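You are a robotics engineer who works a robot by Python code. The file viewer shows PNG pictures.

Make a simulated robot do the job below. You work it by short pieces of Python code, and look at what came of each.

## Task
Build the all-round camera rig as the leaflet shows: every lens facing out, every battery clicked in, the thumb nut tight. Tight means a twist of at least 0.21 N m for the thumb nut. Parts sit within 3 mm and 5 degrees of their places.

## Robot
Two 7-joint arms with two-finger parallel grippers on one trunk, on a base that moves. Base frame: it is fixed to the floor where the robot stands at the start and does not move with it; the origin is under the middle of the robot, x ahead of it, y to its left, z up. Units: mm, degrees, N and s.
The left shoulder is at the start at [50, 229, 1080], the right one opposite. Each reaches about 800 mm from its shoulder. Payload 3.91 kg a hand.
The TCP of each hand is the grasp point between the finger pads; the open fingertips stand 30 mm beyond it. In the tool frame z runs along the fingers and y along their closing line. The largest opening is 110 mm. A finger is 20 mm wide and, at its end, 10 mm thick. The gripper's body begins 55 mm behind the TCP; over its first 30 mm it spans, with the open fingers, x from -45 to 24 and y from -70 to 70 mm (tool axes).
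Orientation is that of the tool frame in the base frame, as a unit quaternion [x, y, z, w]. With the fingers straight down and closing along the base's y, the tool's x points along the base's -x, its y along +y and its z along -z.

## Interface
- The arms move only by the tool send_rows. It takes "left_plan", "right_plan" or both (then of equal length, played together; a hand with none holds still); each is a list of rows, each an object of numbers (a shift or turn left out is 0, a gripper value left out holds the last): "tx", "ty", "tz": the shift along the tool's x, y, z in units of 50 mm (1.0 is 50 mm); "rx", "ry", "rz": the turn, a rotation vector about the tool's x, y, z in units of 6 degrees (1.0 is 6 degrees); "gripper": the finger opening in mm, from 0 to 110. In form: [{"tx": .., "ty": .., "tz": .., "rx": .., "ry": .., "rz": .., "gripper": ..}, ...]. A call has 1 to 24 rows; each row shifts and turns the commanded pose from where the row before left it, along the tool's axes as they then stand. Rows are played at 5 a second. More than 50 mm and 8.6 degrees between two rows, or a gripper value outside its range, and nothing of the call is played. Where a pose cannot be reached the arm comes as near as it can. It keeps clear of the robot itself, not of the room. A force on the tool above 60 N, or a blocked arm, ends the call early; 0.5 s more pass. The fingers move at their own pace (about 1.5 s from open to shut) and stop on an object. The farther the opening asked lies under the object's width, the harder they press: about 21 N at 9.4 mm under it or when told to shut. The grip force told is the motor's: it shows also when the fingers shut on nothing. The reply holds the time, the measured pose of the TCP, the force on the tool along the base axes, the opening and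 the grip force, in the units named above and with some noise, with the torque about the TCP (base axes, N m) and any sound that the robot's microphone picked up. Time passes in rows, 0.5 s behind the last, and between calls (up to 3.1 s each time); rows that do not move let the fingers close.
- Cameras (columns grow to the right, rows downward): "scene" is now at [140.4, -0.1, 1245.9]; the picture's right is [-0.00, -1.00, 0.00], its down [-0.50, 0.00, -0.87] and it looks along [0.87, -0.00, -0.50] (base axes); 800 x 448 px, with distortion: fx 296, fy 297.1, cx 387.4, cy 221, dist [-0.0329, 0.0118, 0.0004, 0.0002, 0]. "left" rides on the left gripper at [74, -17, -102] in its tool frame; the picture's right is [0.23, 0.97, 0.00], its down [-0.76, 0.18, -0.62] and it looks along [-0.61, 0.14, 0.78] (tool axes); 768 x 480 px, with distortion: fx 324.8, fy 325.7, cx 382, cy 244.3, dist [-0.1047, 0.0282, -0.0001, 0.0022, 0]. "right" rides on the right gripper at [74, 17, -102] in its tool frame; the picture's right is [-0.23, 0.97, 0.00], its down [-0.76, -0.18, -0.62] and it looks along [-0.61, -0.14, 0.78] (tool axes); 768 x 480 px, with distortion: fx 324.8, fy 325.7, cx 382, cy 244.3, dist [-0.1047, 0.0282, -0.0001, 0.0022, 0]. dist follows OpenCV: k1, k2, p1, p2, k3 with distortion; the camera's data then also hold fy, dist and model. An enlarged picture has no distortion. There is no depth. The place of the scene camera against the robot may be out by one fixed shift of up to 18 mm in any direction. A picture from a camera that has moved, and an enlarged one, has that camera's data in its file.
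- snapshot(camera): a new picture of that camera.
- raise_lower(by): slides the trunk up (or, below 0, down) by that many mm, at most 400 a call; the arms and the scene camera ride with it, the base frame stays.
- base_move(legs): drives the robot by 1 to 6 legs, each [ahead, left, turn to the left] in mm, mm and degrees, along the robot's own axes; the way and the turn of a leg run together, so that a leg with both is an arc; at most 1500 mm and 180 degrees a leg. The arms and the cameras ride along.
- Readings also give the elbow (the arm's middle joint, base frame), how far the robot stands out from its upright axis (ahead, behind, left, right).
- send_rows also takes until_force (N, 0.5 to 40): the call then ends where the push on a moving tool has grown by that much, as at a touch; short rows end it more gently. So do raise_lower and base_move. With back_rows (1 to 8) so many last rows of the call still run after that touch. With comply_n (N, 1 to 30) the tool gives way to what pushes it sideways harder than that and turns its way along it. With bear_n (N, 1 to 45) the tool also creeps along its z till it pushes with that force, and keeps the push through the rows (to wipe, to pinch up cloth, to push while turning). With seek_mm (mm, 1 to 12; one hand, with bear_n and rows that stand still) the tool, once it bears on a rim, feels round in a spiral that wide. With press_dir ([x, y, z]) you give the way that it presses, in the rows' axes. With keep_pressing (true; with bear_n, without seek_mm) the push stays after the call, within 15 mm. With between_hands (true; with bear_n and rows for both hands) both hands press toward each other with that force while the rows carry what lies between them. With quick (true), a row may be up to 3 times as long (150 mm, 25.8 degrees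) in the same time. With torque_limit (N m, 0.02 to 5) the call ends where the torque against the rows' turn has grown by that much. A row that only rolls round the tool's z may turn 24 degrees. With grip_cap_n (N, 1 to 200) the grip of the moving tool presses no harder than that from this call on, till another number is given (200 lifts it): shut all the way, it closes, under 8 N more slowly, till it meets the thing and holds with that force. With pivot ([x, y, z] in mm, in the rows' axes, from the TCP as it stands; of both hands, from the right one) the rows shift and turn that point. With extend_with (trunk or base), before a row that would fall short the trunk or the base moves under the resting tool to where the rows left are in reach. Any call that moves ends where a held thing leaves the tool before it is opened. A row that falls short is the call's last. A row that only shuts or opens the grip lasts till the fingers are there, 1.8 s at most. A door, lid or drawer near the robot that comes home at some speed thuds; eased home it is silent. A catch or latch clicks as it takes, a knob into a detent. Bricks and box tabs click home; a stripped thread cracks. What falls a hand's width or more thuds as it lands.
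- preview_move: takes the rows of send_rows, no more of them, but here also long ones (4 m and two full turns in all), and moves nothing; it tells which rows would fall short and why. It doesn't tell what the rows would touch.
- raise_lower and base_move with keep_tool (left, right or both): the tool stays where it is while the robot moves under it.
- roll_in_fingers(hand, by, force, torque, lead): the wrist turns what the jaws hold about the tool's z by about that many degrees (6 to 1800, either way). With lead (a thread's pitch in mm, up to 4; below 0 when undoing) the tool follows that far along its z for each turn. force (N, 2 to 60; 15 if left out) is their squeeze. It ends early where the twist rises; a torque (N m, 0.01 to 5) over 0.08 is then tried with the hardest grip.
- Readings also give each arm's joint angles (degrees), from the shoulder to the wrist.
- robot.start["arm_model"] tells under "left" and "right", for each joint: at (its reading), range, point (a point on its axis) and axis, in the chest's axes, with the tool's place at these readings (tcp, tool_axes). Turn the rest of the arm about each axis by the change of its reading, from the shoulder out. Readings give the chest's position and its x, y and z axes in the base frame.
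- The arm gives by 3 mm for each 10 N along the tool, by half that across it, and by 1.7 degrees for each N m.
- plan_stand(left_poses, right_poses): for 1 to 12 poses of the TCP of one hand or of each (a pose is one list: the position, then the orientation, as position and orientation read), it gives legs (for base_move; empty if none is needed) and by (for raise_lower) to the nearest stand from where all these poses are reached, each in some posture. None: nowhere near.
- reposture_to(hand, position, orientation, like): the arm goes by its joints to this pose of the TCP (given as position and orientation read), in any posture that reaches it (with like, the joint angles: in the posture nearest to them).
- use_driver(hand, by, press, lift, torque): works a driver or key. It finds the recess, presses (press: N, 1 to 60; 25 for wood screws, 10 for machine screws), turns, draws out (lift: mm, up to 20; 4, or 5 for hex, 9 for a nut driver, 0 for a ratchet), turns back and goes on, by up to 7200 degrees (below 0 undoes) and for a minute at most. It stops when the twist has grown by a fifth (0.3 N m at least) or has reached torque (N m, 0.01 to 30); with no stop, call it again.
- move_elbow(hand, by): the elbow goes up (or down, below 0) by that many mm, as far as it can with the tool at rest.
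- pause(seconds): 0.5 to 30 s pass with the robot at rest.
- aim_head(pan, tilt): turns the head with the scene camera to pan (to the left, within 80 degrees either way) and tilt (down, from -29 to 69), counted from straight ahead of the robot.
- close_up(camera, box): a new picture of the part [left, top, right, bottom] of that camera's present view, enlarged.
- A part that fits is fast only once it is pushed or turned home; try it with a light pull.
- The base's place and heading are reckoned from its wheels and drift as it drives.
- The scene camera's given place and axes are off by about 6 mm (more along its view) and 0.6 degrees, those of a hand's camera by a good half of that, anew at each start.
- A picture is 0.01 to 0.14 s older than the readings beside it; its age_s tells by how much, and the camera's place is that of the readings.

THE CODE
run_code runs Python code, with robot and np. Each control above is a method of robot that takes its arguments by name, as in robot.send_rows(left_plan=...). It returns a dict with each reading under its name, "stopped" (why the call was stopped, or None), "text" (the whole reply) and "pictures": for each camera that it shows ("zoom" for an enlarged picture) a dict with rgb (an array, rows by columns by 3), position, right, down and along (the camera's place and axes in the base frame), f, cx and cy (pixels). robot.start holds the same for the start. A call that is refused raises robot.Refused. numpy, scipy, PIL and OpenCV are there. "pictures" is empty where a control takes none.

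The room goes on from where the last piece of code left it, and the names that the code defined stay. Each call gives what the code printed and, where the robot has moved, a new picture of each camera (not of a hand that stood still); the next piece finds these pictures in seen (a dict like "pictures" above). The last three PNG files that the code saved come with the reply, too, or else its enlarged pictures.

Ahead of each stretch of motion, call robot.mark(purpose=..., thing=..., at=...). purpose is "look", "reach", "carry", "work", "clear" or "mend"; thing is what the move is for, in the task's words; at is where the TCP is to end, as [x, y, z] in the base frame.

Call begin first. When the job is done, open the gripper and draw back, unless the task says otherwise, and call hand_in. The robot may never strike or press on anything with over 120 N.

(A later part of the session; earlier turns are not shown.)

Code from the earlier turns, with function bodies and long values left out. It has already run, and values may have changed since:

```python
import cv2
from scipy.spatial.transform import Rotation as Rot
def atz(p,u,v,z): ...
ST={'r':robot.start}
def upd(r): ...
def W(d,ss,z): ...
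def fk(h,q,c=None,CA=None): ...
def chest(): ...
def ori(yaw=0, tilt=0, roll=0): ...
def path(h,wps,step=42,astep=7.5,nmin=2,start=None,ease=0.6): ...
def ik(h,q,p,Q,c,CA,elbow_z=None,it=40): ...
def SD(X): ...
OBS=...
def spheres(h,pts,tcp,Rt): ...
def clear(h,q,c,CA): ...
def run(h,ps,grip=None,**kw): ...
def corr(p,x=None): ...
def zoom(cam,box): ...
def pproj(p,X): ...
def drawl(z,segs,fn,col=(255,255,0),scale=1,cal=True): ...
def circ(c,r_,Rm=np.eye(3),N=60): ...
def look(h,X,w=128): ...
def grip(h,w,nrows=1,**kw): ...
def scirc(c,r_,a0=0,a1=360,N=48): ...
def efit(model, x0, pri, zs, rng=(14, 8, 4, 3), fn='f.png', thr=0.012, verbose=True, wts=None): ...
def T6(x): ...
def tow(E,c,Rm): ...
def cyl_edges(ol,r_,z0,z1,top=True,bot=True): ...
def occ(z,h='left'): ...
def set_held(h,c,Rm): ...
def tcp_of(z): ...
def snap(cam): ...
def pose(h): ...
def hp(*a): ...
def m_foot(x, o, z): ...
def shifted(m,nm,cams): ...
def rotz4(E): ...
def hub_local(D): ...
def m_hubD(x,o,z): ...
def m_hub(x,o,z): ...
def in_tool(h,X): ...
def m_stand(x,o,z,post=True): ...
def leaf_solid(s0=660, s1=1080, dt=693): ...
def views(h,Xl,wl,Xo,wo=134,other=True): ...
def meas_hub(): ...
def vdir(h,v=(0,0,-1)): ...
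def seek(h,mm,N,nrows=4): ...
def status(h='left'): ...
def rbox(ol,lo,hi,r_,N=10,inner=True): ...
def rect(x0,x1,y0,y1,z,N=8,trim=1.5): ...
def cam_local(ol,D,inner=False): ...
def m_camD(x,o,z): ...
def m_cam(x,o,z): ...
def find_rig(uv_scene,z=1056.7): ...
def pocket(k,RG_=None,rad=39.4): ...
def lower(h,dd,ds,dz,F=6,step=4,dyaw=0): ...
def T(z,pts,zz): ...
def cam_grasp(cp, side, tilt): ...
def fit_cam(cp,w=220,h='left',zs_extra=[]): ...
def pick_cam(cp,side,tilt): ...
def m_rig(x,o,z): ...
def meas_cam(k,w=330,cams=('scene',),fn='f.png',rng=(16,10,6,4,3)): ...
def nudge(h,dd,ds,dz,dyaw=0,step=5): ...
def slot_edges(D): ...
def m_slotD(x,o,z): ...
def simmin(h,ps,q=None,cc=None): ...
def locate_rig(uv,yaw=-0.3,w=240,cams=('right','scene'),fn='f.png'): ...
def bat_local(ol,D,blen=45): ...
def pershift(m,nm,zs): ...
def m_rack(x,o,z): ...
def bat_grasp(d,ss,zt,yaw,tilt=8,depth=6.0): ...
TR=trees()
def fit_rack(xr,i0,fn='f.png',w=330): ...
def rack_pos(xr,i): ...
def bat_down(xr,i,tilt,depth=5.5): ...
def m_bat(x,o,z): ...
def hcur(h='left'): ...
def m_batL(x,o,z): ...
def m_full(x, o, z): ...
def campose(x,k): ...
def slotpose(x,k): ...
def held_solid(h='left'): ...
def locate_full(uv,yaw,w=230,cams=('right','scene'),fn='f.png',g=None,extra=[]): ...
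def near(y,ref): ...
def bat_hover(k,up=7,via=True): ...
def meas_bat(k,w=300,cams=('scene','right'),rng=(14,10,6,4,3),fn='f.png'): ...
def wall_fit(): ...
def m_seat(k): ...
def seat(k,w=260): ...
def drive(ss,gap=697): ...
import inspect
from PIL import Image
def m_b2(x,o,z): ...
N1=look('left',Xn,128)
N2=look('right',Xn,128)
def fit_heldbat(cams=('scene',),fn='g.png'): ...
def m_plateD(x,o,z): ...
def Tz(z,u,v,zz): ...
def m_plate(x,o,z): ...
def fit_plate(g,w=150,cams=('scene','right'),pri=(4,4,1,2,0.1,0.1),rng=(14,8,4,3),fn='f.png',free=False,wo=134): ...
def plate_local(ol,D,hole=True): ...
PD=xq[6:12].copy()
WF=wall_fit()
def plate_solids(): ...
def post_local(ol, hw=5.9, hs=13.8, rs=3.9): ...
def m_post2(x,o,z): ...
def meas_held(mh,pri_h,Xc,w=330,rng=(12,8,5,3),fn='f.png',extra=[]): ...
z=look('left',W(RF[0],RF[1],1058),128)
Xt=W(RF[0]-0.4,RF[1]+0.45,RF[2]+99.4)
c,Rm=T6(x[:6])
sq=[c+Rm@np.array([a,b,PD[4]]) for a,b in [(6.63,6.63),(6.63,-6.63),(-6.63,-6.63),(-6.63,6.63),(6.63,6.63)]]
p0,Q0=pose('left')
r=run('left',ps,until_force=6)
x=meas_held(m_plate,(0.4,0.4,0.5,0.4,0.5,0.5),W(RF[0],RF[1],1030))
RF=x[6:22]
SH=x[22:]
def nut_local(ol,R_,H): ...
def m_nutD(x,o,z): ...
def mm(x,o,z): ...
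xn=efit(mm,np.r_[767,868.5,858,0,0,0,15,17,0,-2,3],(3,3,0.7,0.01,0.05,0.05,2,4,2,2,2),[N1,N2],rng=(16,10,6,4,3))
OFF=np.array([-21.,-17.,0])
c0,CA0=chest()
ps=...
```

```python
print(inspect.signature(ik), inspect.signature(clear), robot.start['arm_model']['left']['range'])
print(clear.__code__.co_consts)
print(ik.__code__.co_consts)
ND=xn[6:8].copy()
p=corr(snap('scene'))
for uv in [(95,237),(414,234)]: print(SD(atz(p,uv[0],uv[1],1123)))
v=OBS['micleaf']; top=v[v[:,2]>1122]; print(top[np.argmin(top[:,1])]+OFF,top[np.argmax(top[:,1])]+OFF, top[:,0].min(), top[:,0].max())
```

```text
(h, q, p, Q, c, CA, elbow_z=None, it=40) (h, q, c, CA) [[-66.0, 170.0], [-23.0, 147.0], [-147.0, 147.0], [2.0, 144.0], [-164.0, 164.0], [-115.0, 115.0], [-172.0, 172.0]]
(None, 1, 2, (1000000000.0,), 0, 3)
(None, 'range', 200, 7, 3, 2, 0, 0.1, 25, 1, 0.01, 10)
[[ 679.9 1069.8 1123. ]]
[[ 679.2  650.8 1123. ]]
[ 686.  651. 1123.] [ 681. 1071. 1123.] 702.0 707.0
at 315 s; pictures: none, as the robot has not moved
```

```python
c0,CA0=chest()
qnow=np.array(ST['r']['left_joint angles'],float)
Gn=W(767,872,894)
for sb in (694,760,820):
  cc=W(314.5,sb,1279)
  for yw in (0,45,70,90):
    Qc=ori(yw,0,0)
    q=qnow.copy()
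    for p_,Q_ in path('left',[(Gn+W(45,0,160),Qc),(Gn,Qc)],start=(W(880,sb+100,1130),ori(0,4,0))):
        q,e_=ik('left',q,p_,Q_,cc,CA0)[:2]
    out=[]
    for ez in (1260,1280,1300,1320,1340):
        q,e_=ik('left',q,Gn,Qc,cc,CA0,elbow_z=ez)[:2]
        b,w_,el=clear('left',q,cc,CA0)
        out.append((ez,round(float(SD(el)[0][2]) if False else 0),b[0],b[2],round(float(np.max(e_)),1),np.round(q).astype(int).tolist()))
    print(sb,yw)
    for o_ in out: print('   ',o_)
```

```text
694 0
    (1260, 0, 3, 'fore', 0.0, [88, 33, -125, 93, 86, -54, 62])
    (1280, 0, 9, 'fore', 0.0, [93, 30, -132, 93, 91, -49, 62])
    (1300, 0, 14, 'fore', 0.0, [97, 26, -140, 93, 96, -44, 62])
    (1320, 0, 17, 'cam', 0.0, [101, 22, -147, 93, 103, -38, 60])
    (1340, 0, 17, 'cam', 0.2, [101, 22, -147, 93, 103, -38, 60])
694 45
    (1260, 0, 3, 'fore', 0.0, [88, 33, -125, 93, 86, -54, 107])
    (1280, 0, 9, 'fore', 0.0, [93, 30, -132, 93, 91, -49, 107])
    (1300, 0, 14, 'fore', 0.0, [97, 26, -140, 93, 96, -44, 107])
    (1320, 0, 19, 'fore', 0.0, [101, 22, -147, 93, 103, -38, 105])
    (1340, 0, 19, 'fore', 0.2, [101, 22, -147, 93, 103, -38, 105])
694 70
    (1260, 0, 2, 'fore', 0.0, [88, 34, -125, 93, 86, -54, 132])
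    (1280, 0, 9, 'fore', 0.0, [93, 30, -132, 93, 91, -49, 132])
    (1300, 0, 14, 'fore', 0.0, [97, 26, -140, 93, 96, -44, 132])
    (1320, 0, 19, 'fore', 0.0, [101, 22, -147, 93, 103, -38, 130])
    (1340, 0, 19, 'fore', 0.2, [101, 22, -147, 93, 103, -38, 130])
694 90
    (1260, 0, 2, 'fore', 0.0, [88, 34, -125, 93, 86, -54, 152])
    (1280, 0, 9, 'fore', 0.0, [93, 30, -132, 93, 91, -49, 152])
    (1300, 0, 14, 'fore', 0.0, [97, 26, -140, 93, 96, -44, 152])
    (1320, 0, 19, 'fore', 0.0, [101, 22, -147, 93, 103, -38, 150])
    (1340, 0, 19, 'fore', 0.2, [101, 22, -147, 93, 103, -38, 150])
760 0
    (1260, 0, 10, 'fore', 0.0, [89, 23, -125, 90, 88, -54, 69])
    (1280, 0, 15, 'fore', 0.0, [93, 20, -132, 90, 94, -49, 68])
    (1300, 0, 17, 'cam', 0.0, [97, 16, -139, 90, 100, -43, 67])
    (1320, 0, 17, 'cam', 0.0, [101, 11, -146, 90, 108, -37, 65])
    (1340, 0, 17, 'cam', 0.2, [101, 10, -147, 90, 109, -36, 65])
760 45
    (1260, 0, 10, 'fore', 0.0, [89, 23, -125, 90, 88, -54, 114])
    (1280, 0, 15, 'fore', 0.0, [93, 20, -132, 90, 94, -49, 113])
    (1300, 0, 19, 'fore', 0.0, [97, 16, -139, 90, 100, -43, 112])
    (1320, 0, 22, 'fore', 0.0, [101, 11, -146, 90, 108, -37, 110])
    (1340, 0, 22, 'fore', 0.2, [101, 10, -147, 90, 109, -36, 110])
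760 70
    (1260, 0, 10, 'fore', 0.0, [89, 23, -125, 90, 88, -54, 139])
    (1280, 0, 15, 'fore', 0.0, [93, 20, -132, 90, 94, -49, 138])
    (1300, 0, 19, 'fore', 0.0, [97, 16, -139, 90, 100, -43, 137])
    (1320, 0, 22, 'fore', 0.0, [101, 11, -146, 90, 108, -37, 135])
    (1340, 0, 22, 'fore', 0.2, [101, 10, -147, 90, 109, -36, 135])
760 90
    (1260, 0, 10, 'fore', 0.0, [89, 23, -125, 90, 88, -54, 159])
    (1280, 0, 15, 'fore', 0.0, [93, 20, -132, 90, 94, -49, 158])
    (1300, 0, 19, 'fore', 0.0, [97, 16, -139, 90, 100, -43, 157])
    (1320, 0, 22, 'fore', 0.0, [101, 11, -146, 90, 108, -37, 155])
    (1340, 0, 22, 'fore', 0.2, [101, 10, -147, 90, 109, -36, 155])
820 0
    (1260, 0, 14, 'fore', 0.0, [89, 13, -126, 84, 92, -54, 72])
    (1280, 0, 17, 'cam', 0.0, [93, 9, -132, 84, 99, -49, 71])
    (1300, 0, 17, 'cam', 0.0, [97, 5, -139, 84, 106, -43, 70])
    (1320, 0, 17, 'cam', 0.0, [101, 0, -147, 84, 116, -37, 66])
    (1340, 0, 17, 'cam', 0.2, [101, 0, -147, 84, 116, -37, 66])
820 45
    (1260, 0, 14, 'fore', 0.0, [89, 13, -126, 84, 92, -54, 117])
    (1280, 0, 18, 'fore', 0.0, [93, 9, -132, 84, 99, -49, 116])
    (1300, 0, 21, 'fore', 0.0, [97, 5, -139, 84, 106, -43, 115])
    (1320, 0, 23, 'fore', 0.0, [101, 0, -147, 84, 116, -37, 111])
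    (1340, 0, 23, 'fore', 0.2, [101, 0, -147, 84, 116, -37, 111])
820 70
    (1260, 0, 14, 'fore', 0.0, [89, 13, -126, 84, 92, -54, 142])
    (1280, 0, 18, 'fore', 0.0, [93, 9, -132, 84, 99, -49, 141])
    (1300, 0, 21, 'fore', 0.0, [97, 5, -139, 84, 106, -43, 140])
    (1320, 0, 23, 'fore', 0.0, [101, 0, -147, 84, 116, -37, 136])
    (1340, 0, 23, 'fore', 0.2, [101, 0, -147, 84, 116, -37, 136])
820 90
    (1260, 0, 14, 'fore', 0.0, [89, 13, -126, 84, 92, -54, 162])
    (1280, 0, 18, 'fore', 0.0, [93, 9, -132, 84, 99, -49, 161])
    (1300, 0, 21, 'fore', 0.0, [97, 5, -139, 84, 106, -43, 160])
    (1320, 0, 23, 'fore', 0.0, [101, 0, -147, 84, 116, -37, 156])
    (1340, 0, 23, 'fore', 0.2, [101, 0, -147, 84, 116, -37, 156])
at 315 s; pictures: none, as the robot has not moved
```

```python
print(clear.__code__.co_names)
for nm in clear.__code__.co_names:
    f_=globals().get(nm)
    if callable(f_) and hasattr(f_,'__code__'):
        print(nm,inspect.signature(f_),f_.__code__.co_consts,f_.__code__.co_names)
z=zoom('scene',[60,0,400,190]); Image.fromarray(z['rgb']).save('a.png')
```

```text
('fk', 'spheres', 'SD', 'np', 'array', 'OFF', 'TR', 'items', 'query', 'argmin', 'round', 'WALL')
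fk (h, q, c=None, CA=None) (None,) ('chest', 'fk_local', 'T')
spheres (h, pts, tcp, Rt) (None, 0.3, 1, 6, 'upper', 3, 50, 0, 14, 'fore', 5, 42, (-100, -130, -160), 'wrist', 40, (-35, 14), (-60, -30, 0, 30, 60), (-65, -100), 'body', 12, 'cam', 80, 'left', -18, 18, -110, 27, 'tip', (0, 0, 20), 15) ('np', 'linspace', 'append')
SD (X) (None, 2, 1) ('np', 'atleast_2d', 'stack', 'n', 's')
at 315 s; pictures: a.png
```

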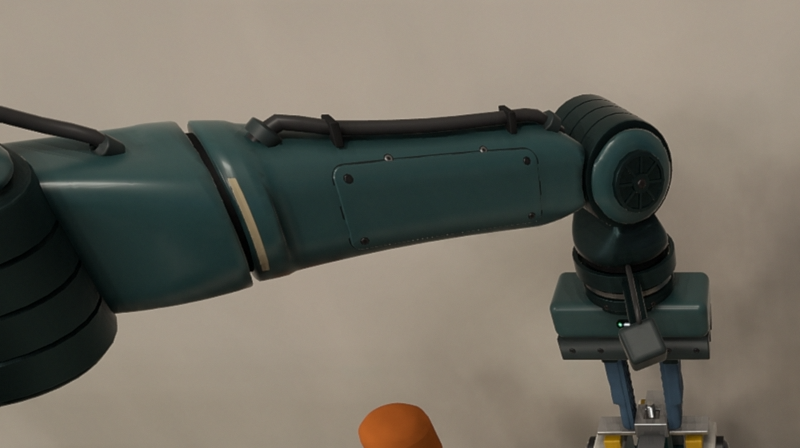

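```python
q=np.array(ST['r']['left_joint angles'],float)
out=fk('left',q); print([np.shape(o_) for o_ in out])
pts=out[0]; print(SD(np.array(pts)))
S_=spheres('left',*out[:3]) if len(out)==3 else None
print(type(S_), S_[0] if S_ is not None else None)
def draw_sph(z,fn):
    segs=[]
    o=z['position']
    for it in S_:
        nm=[a for a in it if isinstance(a,str)][0]; c=[a for a in it if np.ndim(a)==1][0]; r_=[a for a in it if np.ndim(a)==0 and not isinstance(a,str)][0]
        if nm not in('fore','wrist','cam'): continue
        v=(c-o)/np.linalg.norm(c-o); a=np.cross(v,[0,0,1.]); a/=np.linalg.norm(a); b=np.cross(v,a)
        t=np.linspace(0,2*np.pi,40)[:,None]; segs.append(c+r_*(a*np.cos(t)+b*np.sin(t)))
    drawl(z,segs,fn)
z=zoom('scene',[60,0,400,190]); draw_sph(z,'a.png')
```

```text
[(7, 3), (7, 3), (3,), (3, 3)]
[[ 366.1  857.8 1278.6]
 [ 366.7  922.2 1278.6]
 [ 455.6  948.6 1285.4]
 [ 668.9  991.7 1297.4]
 [ 746.3  932.7 1285.5]
 [ 878.5  780.5 1254.2]
 [ 882.1  780.9 1199.3]]
<class 'NoneType'> None
Traceback (most recent call last):
  File "code190", line 16, in <module>
    z=zoom('scene',[60,0,400,190]); draw_sph(z,'a.png')
                                    ~~~~~~~~^^^^^^^^^^^
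  File "code190", line 10, in draw_sph
    for it in S_:
              ^^
TypeError: 'NoneType' object is not iterable
at 315 s; pictures: 1041_zoom.png
```

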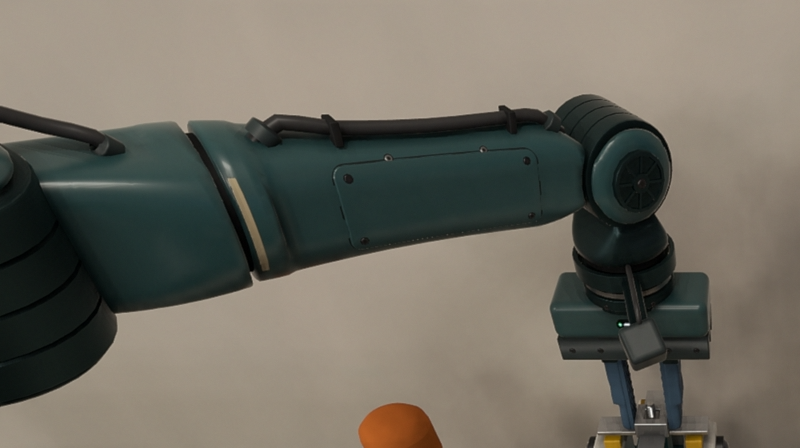

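```python
S_=spheres('left',out[0],out[2],out[3]); print(type(S_),len(S_),S_[8])
z=zoom('scene',[60,0,400,190]); draw_sph(z,'a.png')
```

```text
<class 'list'> 45 ('fore', array([1159.6,  258.9, 1290.8]), 42)
at 315 s; pictures: a.png
```

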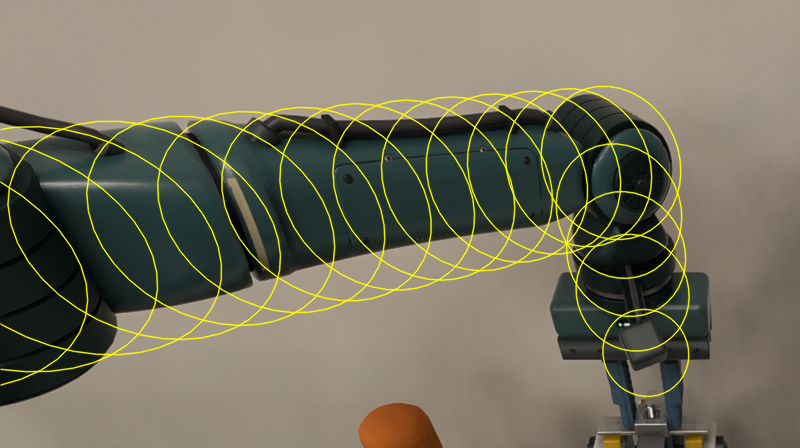

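```python
from scipy.spatial import cKDTree
def boxpts(lo,hi,st=6):
    g=[np.linspace(a,b,max(2,int((b-a)/st)+1)) for a,b in zip(lo,hi)]
    return np.stack(np.meshgrid(*g),-1).reshape(-1,3)
rp=np.vstack([boxpts((-56,-24,957),(56,24,1019)),boxpts((-24,-56,957),(24,56,1019)),boxpts((-68,-13,990),(68,13,1015)),boxpts((-13,-68,990),(13,68,1015)),
              boxpts((-48,-17,1019),(48,17,1034)),boxpts((-17,-48,1019),(17,48,1034)),boxpts((-14,-14,1034),(14,14,1045)),boxpts((-4,-4,1045),(4,4,1058))])
aa=np.linspace(0,2*np.pi,60); rp=np.vstack([rp,np.c_[80*np.cos(aa),80*np.sin(aa),np.full(60,878)]])
def clear2(q,c_=None,CA_=None,names=('micleaf','mic','micwedge')):
    if c_ is None: c_,CA_=chest()
    o_=fk('left',q,c_,CA_); S=spheres('left',o_[0],o_[2],o_[3])
    P=SD(np.array([s_[1] for s_ in S])); Rr=np.array([s_[2] for s_ in S]); nm=[s_[0] for s_ in S]
    res={}
    for k_ in names:
        dd=TR[k_].query(P-OFF)[0]-Rr; j=int(np.argmin(dd)); res[k_]=(int(dd[j]),nm[j])
    dd=RT.query(P-np.array([RF[0],RF[1],0]))[0]-Rr; j=int(np.argmin(dd)); res['rig']=(int(dd[j]),nm[j])
    dd=(WF[0]+WF[1]*P[:,1]+8)-P[:,0]-Rr; j=int(np.argmin(dd)); res['wall']=(int(dd[j]),nm[j])
    return res,SD(o_[0][3])[0]
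RT=cKDTree(rp)
def sim2(ps,q):
    c_,CA_=chest()
    for p_,Q_ in ps:
        q,e_=ik('left',q,p_,Q_,c_,CA_)[:2]; res,el=clear2(q)
        print(np.round(SD(p_)[0]),'e',round(float(np.max(e_)),1),res,'elb',np.round(el[2]),np.round(q).astype(int))
    return q
p0,Q0=pose('left')
Qn=ori(-45,0,0)
psA=path('left',[(p0+W(0,0,40),Q0),(W(865,820,1130),ori(-18,1,0)),(W(825,880,1110),Qn)])
q=sim2(psA,qnow.copy())
c_,CA_=chest()
el0=clear2(q)[1][2]
for up in (40,70):
    q2,e_=ik('left',q.copy(),psA[-1][0],Qn,c_,CA_,elbow_z=el0+up)[:2]; print('up',up,np.round(q2),clear2(q2))
    psB=path('left',[(W(795,878,1010),Qn),(Gn+W(2,0,35),Qn),(Gn,Qn)],start=psA[-1])
    sim2(psB,q2)
```

```text
[ 893.  782. 1096.] e 0.0 {'micleaf': (117, 'cam'), 'mic': (158, 'body'), 'micwedge': (219, 'cam'), 'rig': (3, 'tip'), 'wall': (84, 'body')} elb 1312.0 [  97   17 -102   66   97  -82   49]
[ 890.  786. 1117.] e 0.0 {'micleaf': (127, 'cam'), 'mic': (166, 'body'), 'micwedge': (232, 'cam'), 'rig': (23, 'tip'), 'wall': (83, 'body')} elb 1322.0 [  99   18 -100   67   98  -84   44]
[ 877.  804. 1127.] e 0.0 {'micleaf': (127, 'cam'), 'mic': (160, 'body'), 'micwedge': (234, 'cam'), 'rig': (39, 'tip'), 'wall': (88, 'body')} elb 1327.0 [ 100   22 -100   71   99  -86   37]
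[ 863.  823. 1130.] e 0.0 {'micleaf': (123, 'cam'), 'mic': (152, 'body'), 'micwedge': (231, 'cam'), 'rig': (54, 'tip'), 'wall': (94, 'body')} elb 1328.0 [101  26 -99  76 100 -87  30]
[ 852.  839. 1129.] e 0.0 {'micleaf': (117, 'cam'), 'mic': (141, 'tip'), 'micwedge': (222, 'tip'), 'rig': (64, 'tip'), 'wall': (100, 'body')} elb 1327.0 [101  30 -99  80  99 -87  23]
[ 841.  855. 1125.] e 0.0 {'micleaf': (110, 'cam'), 'mic': (128, 'tip'), 'micwedge': (210, 'tip'), 'rig': (68, 'tip'), 'wall': (106, 'body')} elb 1325.0 [101  34 -99  84  99 -87  16]
[ 830.  872. 1116.] e 0.0 {'micleaf': (100, 'body'), 'mic': (116, 'tip'), 'micwedge': (197, 'tip'), 'rig': (74, 'tip'), 'wall': (113, 'body')} elb 1320.0 [ 100   37 -100   88   98  -87    9]
[ 825.  880. 1110.] e 0.0 {'micleaf': (91, 'body'), 'mic': (110, 'tip'), 'micwedge': (190, 'tip'), 'rig': (77, 'tip'), 'wall': (117, 'body')} elb 1318.0 [ 100   39 -100   90   97  -86    6]
up 40 [ 109.   36. -114.   90.  106.  -78.    4.] ({'micleaf': (91, 'body'), 'mic': (110, 'tip'), 'micwedge': (190, 'tip'), 'rig': (77, 'tip'), 'wall': (117, 'body')}, array([ 616.7, 1088.9, 1357.5]))
[ 818.  880. 1084.] e 0.0 {'micleaf': (69, 'cam'), 'mic': (95, 'body'), 'micwedge': (170, 'body'), 'rig': (67, 'tip'), 'wall': (125, 'body')} elb 1348.0 [ 107   37 -116   92  104  -75    5]
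[ 805.  879. 1042.] e 0.0 {'micleaf': (33, 'cam'), 'mic': (74, 'body'), 'micwedge': (134, 'body'), 'rig': (63, 'tip'), 'wall': (137, 'body')} elb 1331.0 [ 104   37 -118   95  100  -70    8]
[ 792.  877. 1000.] e 0.0 {'micleaf': (14, 'cam'), 'mic': (73, 'body'), 'micwedge': (97, 'cam'), 'rig': (55, 'body'), 'wall': (151, 'body')} elb 1314.0 [ 100   37 -120   96   96  -65   11]
[776. 873. 958.] e 0.0 {'micleaf': (21, 'cam'), 'mic': (88, 'body'), 'micwedge': (61, 'cam'), 'rig': (45, 'body'), 'wall': (167, 'body')} elb 1296.0 [  96   36 -123   98   91  -60   15]
[768. 872. 915.] e 0.0 {'micleaf': (13, 'fore'), 'mic': (94, 'body'), 'micwedge': (36, 'cam'), 'rig': (49, 'body'), 'wall': (174, 'body')} elb 1273.0 [  91   35 -125   95   88  -56   17]
[767. 872. 894.] e 0.0 {'micleaf': (2, 'fore'), 'mic': (95, 'body'), 'micwedge': (27, 'cam'), 'rig': (50, 'body'), 'wall': (175, 'body')} elb 1261.0 [  89   33 -125   93   86  -54   17]
up 70 [ 116.   33. -125.   90.  113.  -72.    1.] ({'micleaf': (91, 'body'), 'mic': (110, 'tip'), 'micwedge': (190, 'tip'), 'rig': (77, 'tip'), 'wall': (117, 'body')}, array([ 614. , 1075.4, 1387.5]))
[ 818.  880. 1084.] e 0.0 {'micleaf': (69, 'cam'), 'mic': (95, 'body'), 'micwedge': (170, 'body'), 'rig': (67, 'tip'), 'wall': (125, 'body')} elb 1379.0 [ 115   34 -127   92  111  -68    3]
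[ 805.  879. 1042.] e 0.0 {'micleaf': (33, 'cam'), 'mic': (74, 'body'), 'micwedge': (134, 'body'), 'rig': (63, 'tip'), 'wall': (137, 'body')} elb 1363.0 [ 111   34 -129   95  107  -63    6]
[ 792.  877. 1000.] e 0.0 {'micleaf': (14, 'cam'), 'mic': (73, 'body'), 'micwedge': (97, 'cam'), 'rig': (55, 'body'), 'wall': (151, 'body')} elb 1346.0 [ 107   33 -131   96  103  -58   10]
[776. 873. 958.] e 0.0 {'micleaf': (21, 'cam'), 'mic': (88, 'body'), 'micwedge': (61, 'cam'), 'rig': (45, 'body'), 'wall': (167, 'body')} elb 1328.0 [ 103   32 -134   98   99  -53   14]
[768. 872. 915.] e 0.0 {'micleaf': (21, 'fore'), 'mic': (94, 'body'), 'micwedge': (36, 'cam'), 'rig': (49, 'body'), 'wall': (174, 'body')} elb 1304.0 [  98   30 -136   95   95  -48   17]
[767. 872. 894.] e 0.0 {'micleaf': (11, 'fore'), 'mic': (95, 'body'), 'micwedge': (27, 'cam'), 'rig': (50, 'body'), 'wall': (175, 'body')} elb 1291.0 [  95   28 -136   93   93  -46   17]
at 315 s; pictures: none, as the robot has not moved
```

```python
robot.mark(purpose='clear',thing='cross plate',at=(p0+W(0,0,40)).tolist())
r=grip('left',40)
p0,Q0=pose('left')
psA=path('left',[(p0+W(0,0,40),Q0),(W(868,825,1128),ori(-18,1,0)),(W(830,885,1105),Qn)])
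robot.mark(purpose='reach',thing='thumb nut',at=Gn.tolist())
r=run('left',psA,grip=[40]+[50]*(len(psA)-1))
r=upd(robot.move_elbow(hand='left',by=88)); status('left')
q=np.array(ST['r']['left_joint angles'],float); print(clear2(q))
```

```text
left t 315.4 | tcp [ 893.5  781.7 1066.9] yaw,tilt,roll [0.07, 3.83, 0.52] open 39.4 grip 0.1 F [ 0.1 -0.4  0.8] T [-0.02, 0.03, -0.01]
   q [94.4, 17.1, -102.8, 66.7, 95.3, -79.0, 49.6] clear ((-9, 'post', 'tip'), (88, 'body'), array([ 669. ,  991.7, 1297.5])) chest [ 314.6  693.7 1278.7]
   >> left_mean force: [0.14, -0.29, 0.01]
   >> right_mean force: [-0.26, -0.1, 0.29]
left t 317.5 | tcp [ 830.6  884.4 1103.5] yaw,tilt,roll [-45.11, -0.13, -0.07] open 49.7 grip 0.1 F [-0.4 -0.9 -0.4] T [0.01, -0.02, 0.02]
   q [97.9, 39.1, -99.0, 88.9, 96.3, -86.3, 4.6] clear ((91, 'micleaf', 'body'), (114, 'body'), array([ 619.6, 1099.9, 1310.9])) chest [ 314.5  693.7 1279.2]
left t 318.8 | tcp [ 830.5  884.6 1103.6] yaw,tilt,roll [-45.0, 0.02, -0.35] open 49.7 grip 0.0 F [-0.6  0.   0.4] T [0.0, 0.01, -0.01]
   q [118.1, 31.7, -129.9, 88.9, 116.3, -68.4, -0.8] clear ((91, 'micleaf', 'body'), (114, 'body'), array([ 614.2, 1069.8, 1395.2])) chest [ 314.6  694.  1278.5]
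({'micleaf': (90, 'body'), 'mic': (103, 'tip'), 'micwedge': (190, 'tip'), 'rig': (74, 'tip'), 'wall': (114, 'body')}, array([ 614.2, 1069.8, 1395.2]))
at 319 s; pictures: scene, left
```

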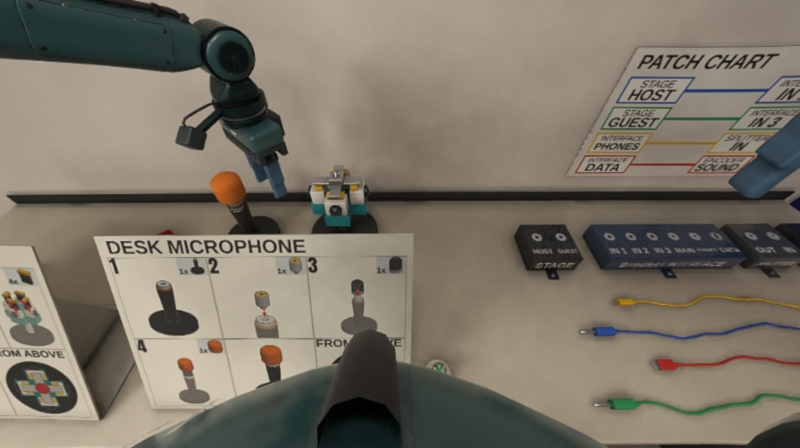

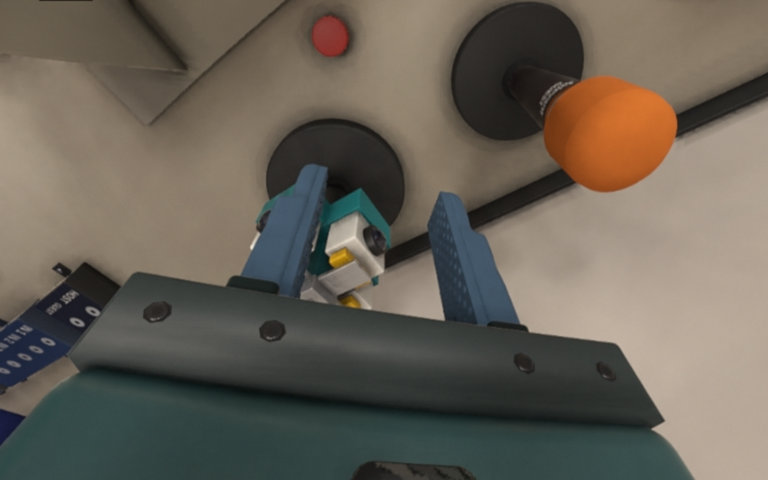

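```python
def m_nut(x,o,z): return m_nutD(np.r_[x[:6],ND],o,z)
p=corr(snap('left')); g=SD(atz(p,331,36,875.3))[0]; print(g)
z=occ(look('left',W(g[0],g[1],867),128))
xn=efit(m_nutD,np.r_[g[0],g[1],858,0,0,0,ND],(3,3,0.5,0.01,0.05,0.05,0.2,0.3),[z],rng=(14,8,4,3),fn='g.png')
Gn=W(xn[0],xn[1],894)
psB=path('left',[(W(815,886,1005),Qn),(W(785,877,950),Qn),(Gn+W(3,0,33),Qn)])
q2=sim2(psB+[(Gn,Qn)],q.copy())
ZT=look('right',W(RF[0],RF[1],1050),128); ZS=look('scene',W(RF[0],RF[1],1040),134)
Image.fromarray(np.hstack([cv2.resize(ZT['rgb'][150:330,240:528],None,fx=2.6666,fy=2.6666,interpolation=cv2.INTER_CUBIC)[:448],ZS['rgb']])).save('a.png')
```

```text
[765.7 871.3 875.3]
fit [765.76, 869.75, 858.0, -0.0, -0.0, -0.0, 16.1, 17.29] +- [0.06, 0.13, 0.5, 0.01, 0.05, 0.05, 0.06, 0.3] [(103, 0.4)]
[ 828.  886. 1074.] e 0.0 {'micleaf': (71, 'cam'), 'mic': (80, 'body'), 'micwedge': (172, 'body'), 'rig': (58, 'tip'), 'wall': (114, 'body')} elb 1383.0 [ 115   31 -131   89  115  -65    0]
[ 820.  886. 1028.] e 0.0 {'micleaf': (43, 'cam'), 'mic': (53, 'body'), 'micwedge': (137, 'cam'), 'rig': (55, 'tip'), 'wall': (122, 'body')} elb 1364.0 [ 111   31 -133   90  111  -60    2]
[807. 884. 985.] e 0.0 {'micleaf': (34, 'cam'), 'mic': (58, 'body'), 'micwedge': (101, 'cam'), 'rig': (41, 'body'), 'wall': (135, 'body')} elb 1346.0 [ 107   30 -136   92  107  -54    6]
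[782. 876. 945.] e 0.0 {'micleaf': (33, 'cam'), 'mic': (82, 'body'), 'micwedge': (61, 'cam'), 'rig': (42, 'body'), 'wall': (161, 'body')} elb 1332.0 [ 104   28 -139   95  102  -48   12]
[769. 870. 927.] e 0.0 {'micleaf': (29, 'fore'), 'mic': (95, 'body'), 'micwedge': (42, 'cam'), 'rig': (47, 'body'), 'wall': (173, 'body')} elb 1325.0 [ 103   27 -140   96   99  -46   16]
[766. 870. 894.] e 0.0 {'micleaf': (14, 'fore'), 'mic': (97, 'body'), 'micwedge': (26, 'cam'), 'rig': (49, 'body'), 'wall': (176, 'body')} elb 1304.0 [  98   25 -141   94   97  -42   17]
at 319 s; pictures: g.png, a.png
```

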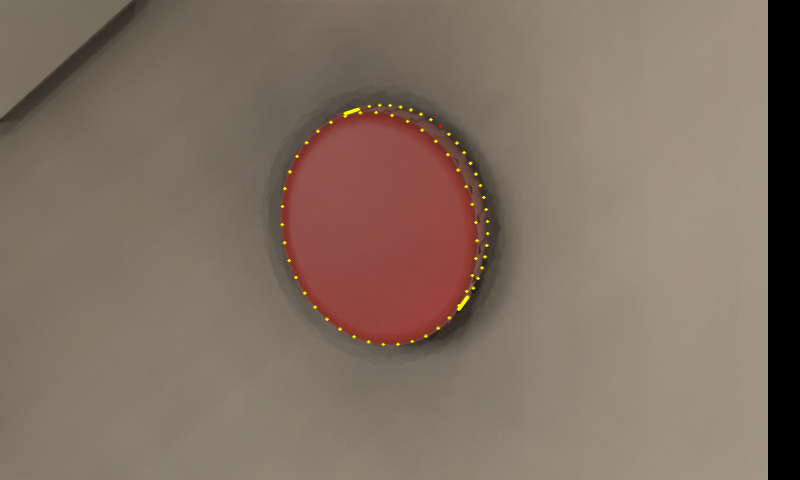

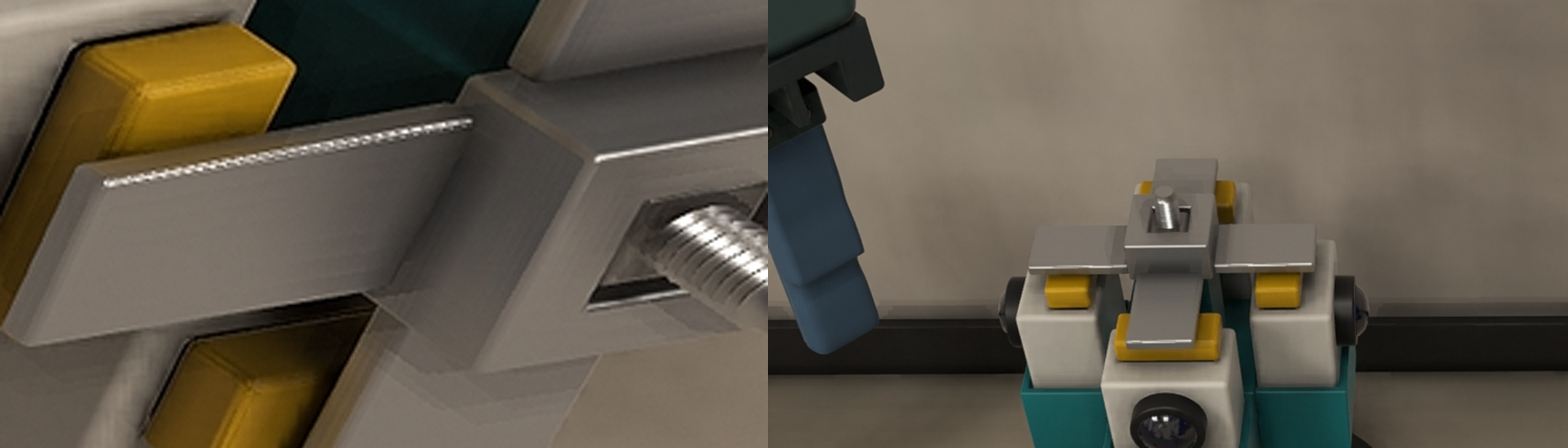

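```python
from scipy.ndimage import map_coordinates
zc=corr(ZT); gI=ZT['rgb'].astype(float).mean(2)
Xa=W(RF[0]-0.4+SH[0],RF[1]+0.45+SH[1],0)
o=zc['position']; v=o-Xa; v[2]=0; v/=np.linalg.norm(v)
zz=np.arange(1046,1058,0.05)+SH[2]
res=[]
for ang in (-30,0,30):
    vv=Rot.from_euler('z',ang,degrees=True).apply(v)
    P=Xa+3.9*vv+np.c_[0*zz,0*zz,zz]
    uv=pproj(zc,P); uv=np.array(uv[0] if isinstance(uv,tuple) else uv)
    I=map_coordinates(gI,[uv[:,1],uv[:,0]],order=1); I=I-np.convolve(I,np.ones(41)/41,'same'); I=I[20:-20]
    pit=np.arange(0.8,3,0.02); amp=[abs(np.sum(I*np.exp(2j*np.pi*zz[20:-20]/p_))) for p_ in pit]
    print(ang,pit[int(np.argmax(amp))],max(amp)/len(I))
r=run('left',psB,grip=50)
q=np.array(ST['r']['left_joint angles'],float); print(clear2(q))
z=occ(look('left',W(xn[0],xn[1],867),250))
xn=efit(m_nutD,np.r_[xn[:6],ND],(3,3,1.5,0.01,0.05,0.05,0.1,0.3),[z],rng=(20,14,8,4,3),fn='g.png')
```

```text
-30 1.2400000000000004 8.199671980031173
0 1.2400000000000004 6.870677608366404
30 1.2600000000000005 3.0535851772276335
left t 320.2 | tcp [767.  872.5 927.2] yaw,tilt,roll [-45.04, 0.13, 0.05] open 49.7 grip 0.1 F [ 0.1 -0.2 -0.7] T [-0.02, -0.02, 0.0]
   q [95.1, 34.6, -127.2, 97.9, 89.5, -55.4, 17.7] clear ((22, 'micleaf', 'fore'), (176, 'body'), array([ 635. , 1083.1, 1288.9])) chest [ 316.8  694.3 1277.4]
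({'micleaf': (21, 'fore'), 'mic': (95, 'body'), 'micwedge': (41, 'cam'), 'rig': (51, 'body'), 'wall': (175, 'body')}, array([ 635. , 1083.1, 1288.9]))
fit [765.27, 871.13, 857.2, -0.0, -0.0, -0.01, 16.08, 17.16] +- [0.35, 0.25, 0.92, 0.01, 0.05, 0.05, 0.09, 0.27] [(104, 0.83)]
at 320 s; pictures: scene, left, g.png
```

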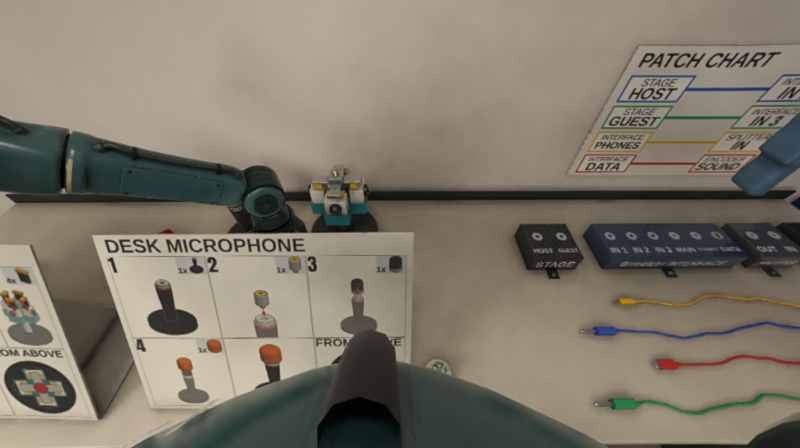

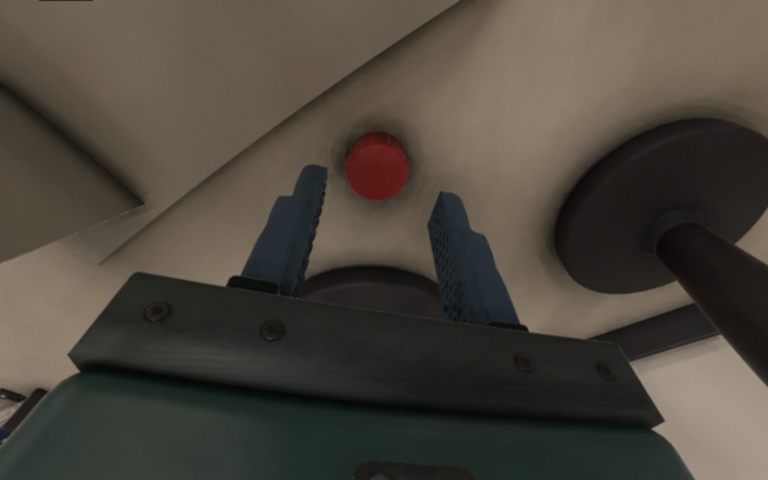

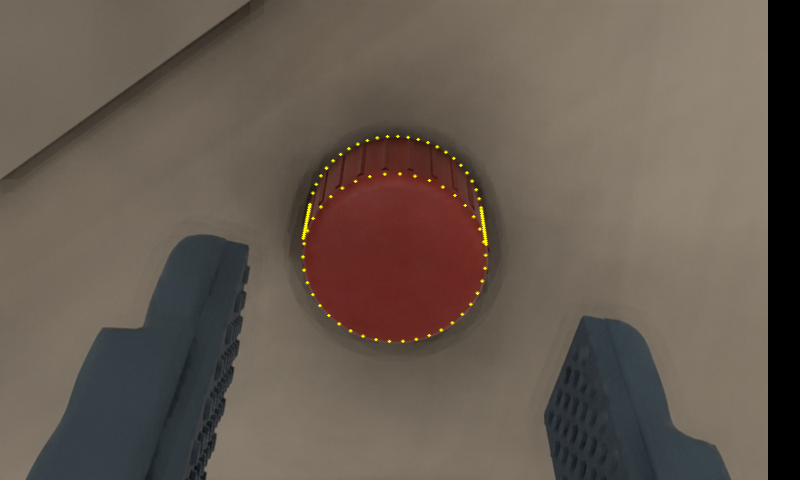

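```python
r=upd(robot.move_elbow(hand='left',by=42)); status('left')
q=np.array(ST['r']['left_joint angles'],float); print(clear2(q))
z=occ(look('left',W(xn[0],xn[1],867),250))
xn=efit(m_nutD,np.r_[xn[0],xn[1],857.6,0,0,0,ND],(3,3,1.0,0.01,0.05,0.05,0.1,0.3),[z],rng=(14,8,4,3),fn='g.png')
Gn=W(xn[0],xn[1],xn[2]+4.5+32)
ps=path('left',[(Gn+W(0,0,16),Qn),(Gn,Qn)],step=12)
sim2(ps,q.copy())
```

```text
left t 321.3 | tcp [769.2 871.6 928.2] yaw,tilt,roll [-45.02, 0.21, 0.01] open 49.7 grip 0.1 F [-0.8  0.4 -0.3] T [-0.01, 0.0, 0.0]
   q [103.5, 26.9, -141.5, 97.2, 99.6, -44.1, 16.3] clear ((28, 'micleaf', 'cam'), (175, 'body'), array([ 647.6, 1048.9, 1333.1])) chest [ 316.1  694.1 1282.5]
({'micleaf': (28, 'cam'), 'mic': (94, 'body'), 'micwedge': (42, 'cam'), 'rig': (50, 'body'), 'wall': (174, 'body')}, array([ 647.6, 1048.9, 1333.1]))
fit [766.59, 869.93, 857.59, 0.0, 0.0, -0.0, 16.1, 17.2] +- [0.3, 0.21, 0.76, 0.01, 0.05, 0.05, 0.08, 0.27] [(102, 0.86)]
[767. 870. 917.] e 0.0 {'micleaf': (24, 'fore'), 'mic': (96, 'body'), 'micwedge': (36, 'cam'), 'rig': (49, 'body'), 'wall': (175, 'body')} elb 1324.0 [ 102   26 -142   96   99  -43   17]
[767. 870. 906.] e 0.0 {'micleaf': (20, 'fore'), 'mic': (97, 'body'), 'micwedge': (31, 'cam'), 'rig': (49, 'body'), 'wall': (176, 'body')} elb 1316.0 [ 100   25 -142   95   98  -42   17]
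[767. 870. 894.] e 0.0 {'micleaf': (16, 'fore'), 'mic': (97, 'body'), 'micwedge': (26, 'cam'), 'rig': (49, 'body'), 'wall': (176, 'body')} elb 1308.0 [  98   24 -142   93   98  -41   17]
at 321 s; pictures: scene, g.png
```

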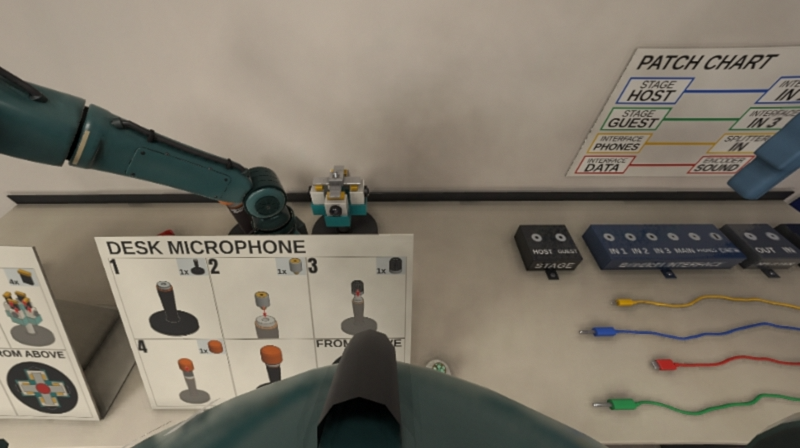

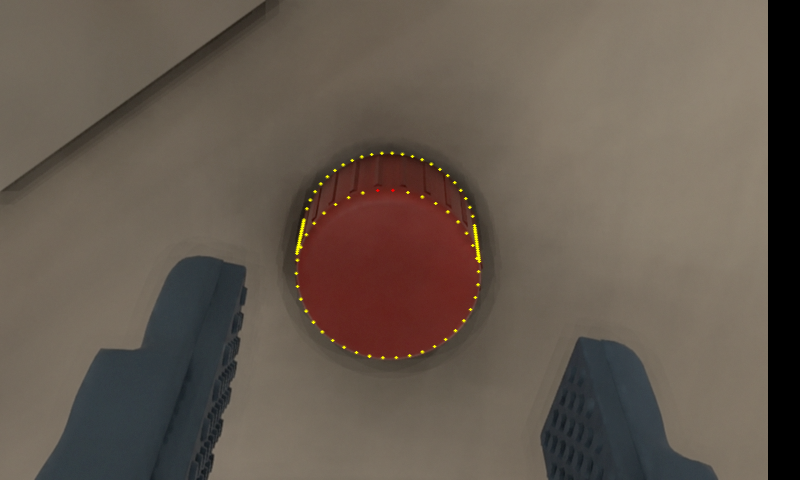

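```python
r=run('left',ps,grip=45)
q=np.array(ST['r']['left_joint angles'],float); print(clear2(q))
def nut_in_tool(xn,pz=1.0,fn='g.png',tiltpri=0.05):
    z=occ(look('left',W(xn[0],xn[1],xn[2]+10),250))
    xn=efit(m_nutD,np.r_[xn[:6],ND],(3,3,pz,0.01,tiltpri,tiltpri,0.05,0.2),[z],rng=(14,8,4,3),fn=fn)
    print('nut bottom centre in tool',np.round(in_tool('left',W(*xn[:3])),2))
    return xn
xn=nut_in_tool(xn)
```

```text
left t 322.2 | tcp [765.4 870.6 892.9] yaw,tilt,roll [-44.94, -0.2, 0.45] open 44.5 grip 0.0 F [ 0.3 -0.3  1.1] T [0.01, -0.03, 0.03]
   q [96.6, 27.2, -138.3, 94.4, 93.5, -44.9, 18.9] clear ((11, 'micleaf', 'fore'), (179, 'body'), array([ 651.8, 1049.9, 1295.2])) chest [ 316.6  694.3 1277.6]
({'micleaf': (10, 'fore'), 'mic': (98, 'body'), 'micwedge': (23, 'cam'), 'rig': (51, 'body'), 'wall': (178, 'body')}, array([ 651.8, 1049.9, 1295.2]))
fit [767.01, 870.34, 857.88, 0.0, 0.0, -0.0, 16.09, 17.39] +- [0.26, 0.16, 0.52, 0.01, 0.05, 0.05, 0.05, 0.18] [(103, 0.7)]
nut bottom centre in tool [-1.5  0.7 35. ]
at 322 s; pictures: scene, left, g.png
```

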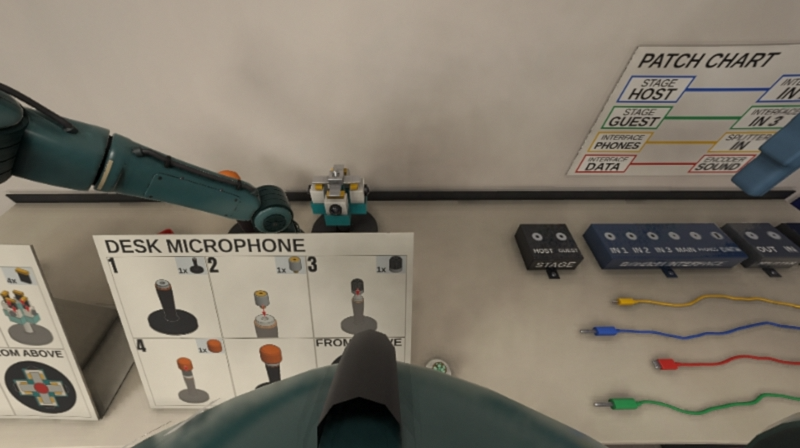

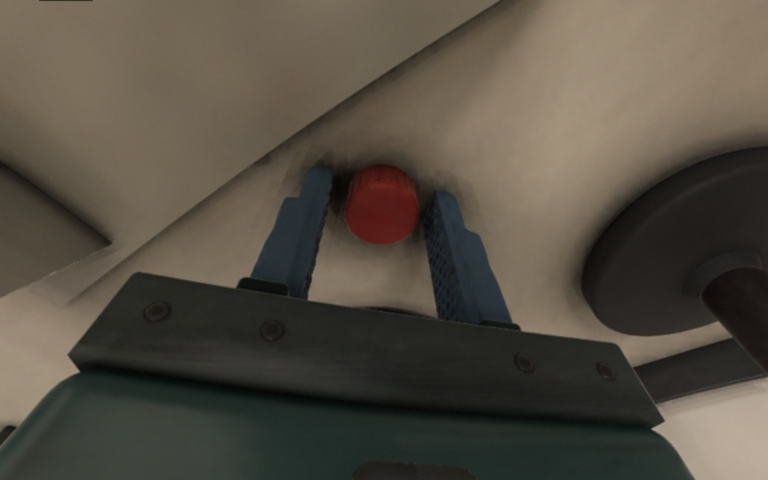

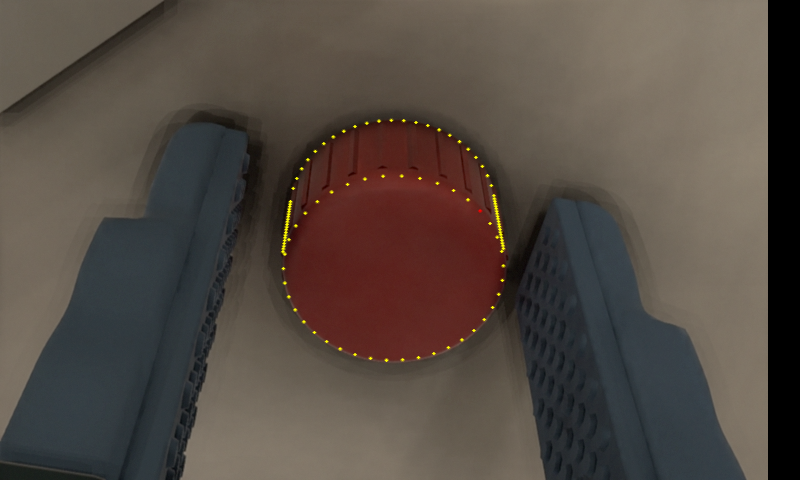

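```python
p0,Q0=pose('left')
r=run('left',[(p0+Q0.apply([-1.1,0.3,-0.8]),Q0)],grip=39)
xn=nut_in_tool(xn,pz=0.7)
e=in_tool('left',W(*xn[:3]))
if abs(np.ravel(e)[0])<0.9:
    r=grip('left',0)
    xn=nut_in_tool(xn,pz=0.7)
q=np.array(ST['r']['left_joint angles'],float); print(clear2(q))
```

```text
left t 323.0 | tcp [766.2 870.3 892.4] yaw,tilt,roll [-44.9, -0.22, 0.26] open 38.2 grip 0.1 F [ 0.7  0.7 -0.3] T [0.02, 0.03, 0.03]
   q [95.1, 27.9, -136.5, 93.6, 92.3, -46.1, 18.7] clear ((12, 'micleaf', 'fore'), (177, 'body'), array([ 650.7, 1052.8, 1291.7])) chest [ 316.5  694.3 1281.2]
fit [765.65, 870.82, 857.41, 0.0, 0.0, -0.0, 16.08, 17.27] +- [0.22, 0.15, 0.45, 0.01, 0.05, 0.05, 0.05, 0.18] [(101, 0.67)]
nut bottom centre in tool [ 0.6 -0.2 35. ]
left t 323.8 | tcp [766.2 870.3 892.5] yaw,tilt,roll [-44.9, -0.21, 0.27] open 30.6 grip 21.0 F [-0.8  0.9 -0.1] T [-0.05, 0.0, 0.05]
   q [95.1, 27.9, -136.5, 93.7, 92.3, -46.1, 18.7] clear ((11, 'micleaf', 'fore'), (177, 'body'), array([ 650.7, 1052.8, 1291.7])) chest [ 316.5  694.3 1281.2]
   >> left_mean force: [0.23, 0.17, 0.4]
   >> right_mean force: [-0.13, 0.38, -0.08]
fit [765.84, 870.8, 857.03, 0.0, 0.0, -0.0, 16.08, 17.28] +- [0.26, 0.18, 0.51, 0.01, 0.05, 0.05, 0.05, 0.18] [(53, 0.61)]
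nut bottom centre in tool [ 0.5 -0.1 35.5]
({'micleaf': (11, 'fore'), 'mic': (98, 'body'), 'micwedge': (25, 'cam'), 'rig': (50, 'body'), 'wall': (177, 'body')}, array([ 650.7, 1052.8, 1291.7]))
at 324 s; pictures: scene, left, g.png
```

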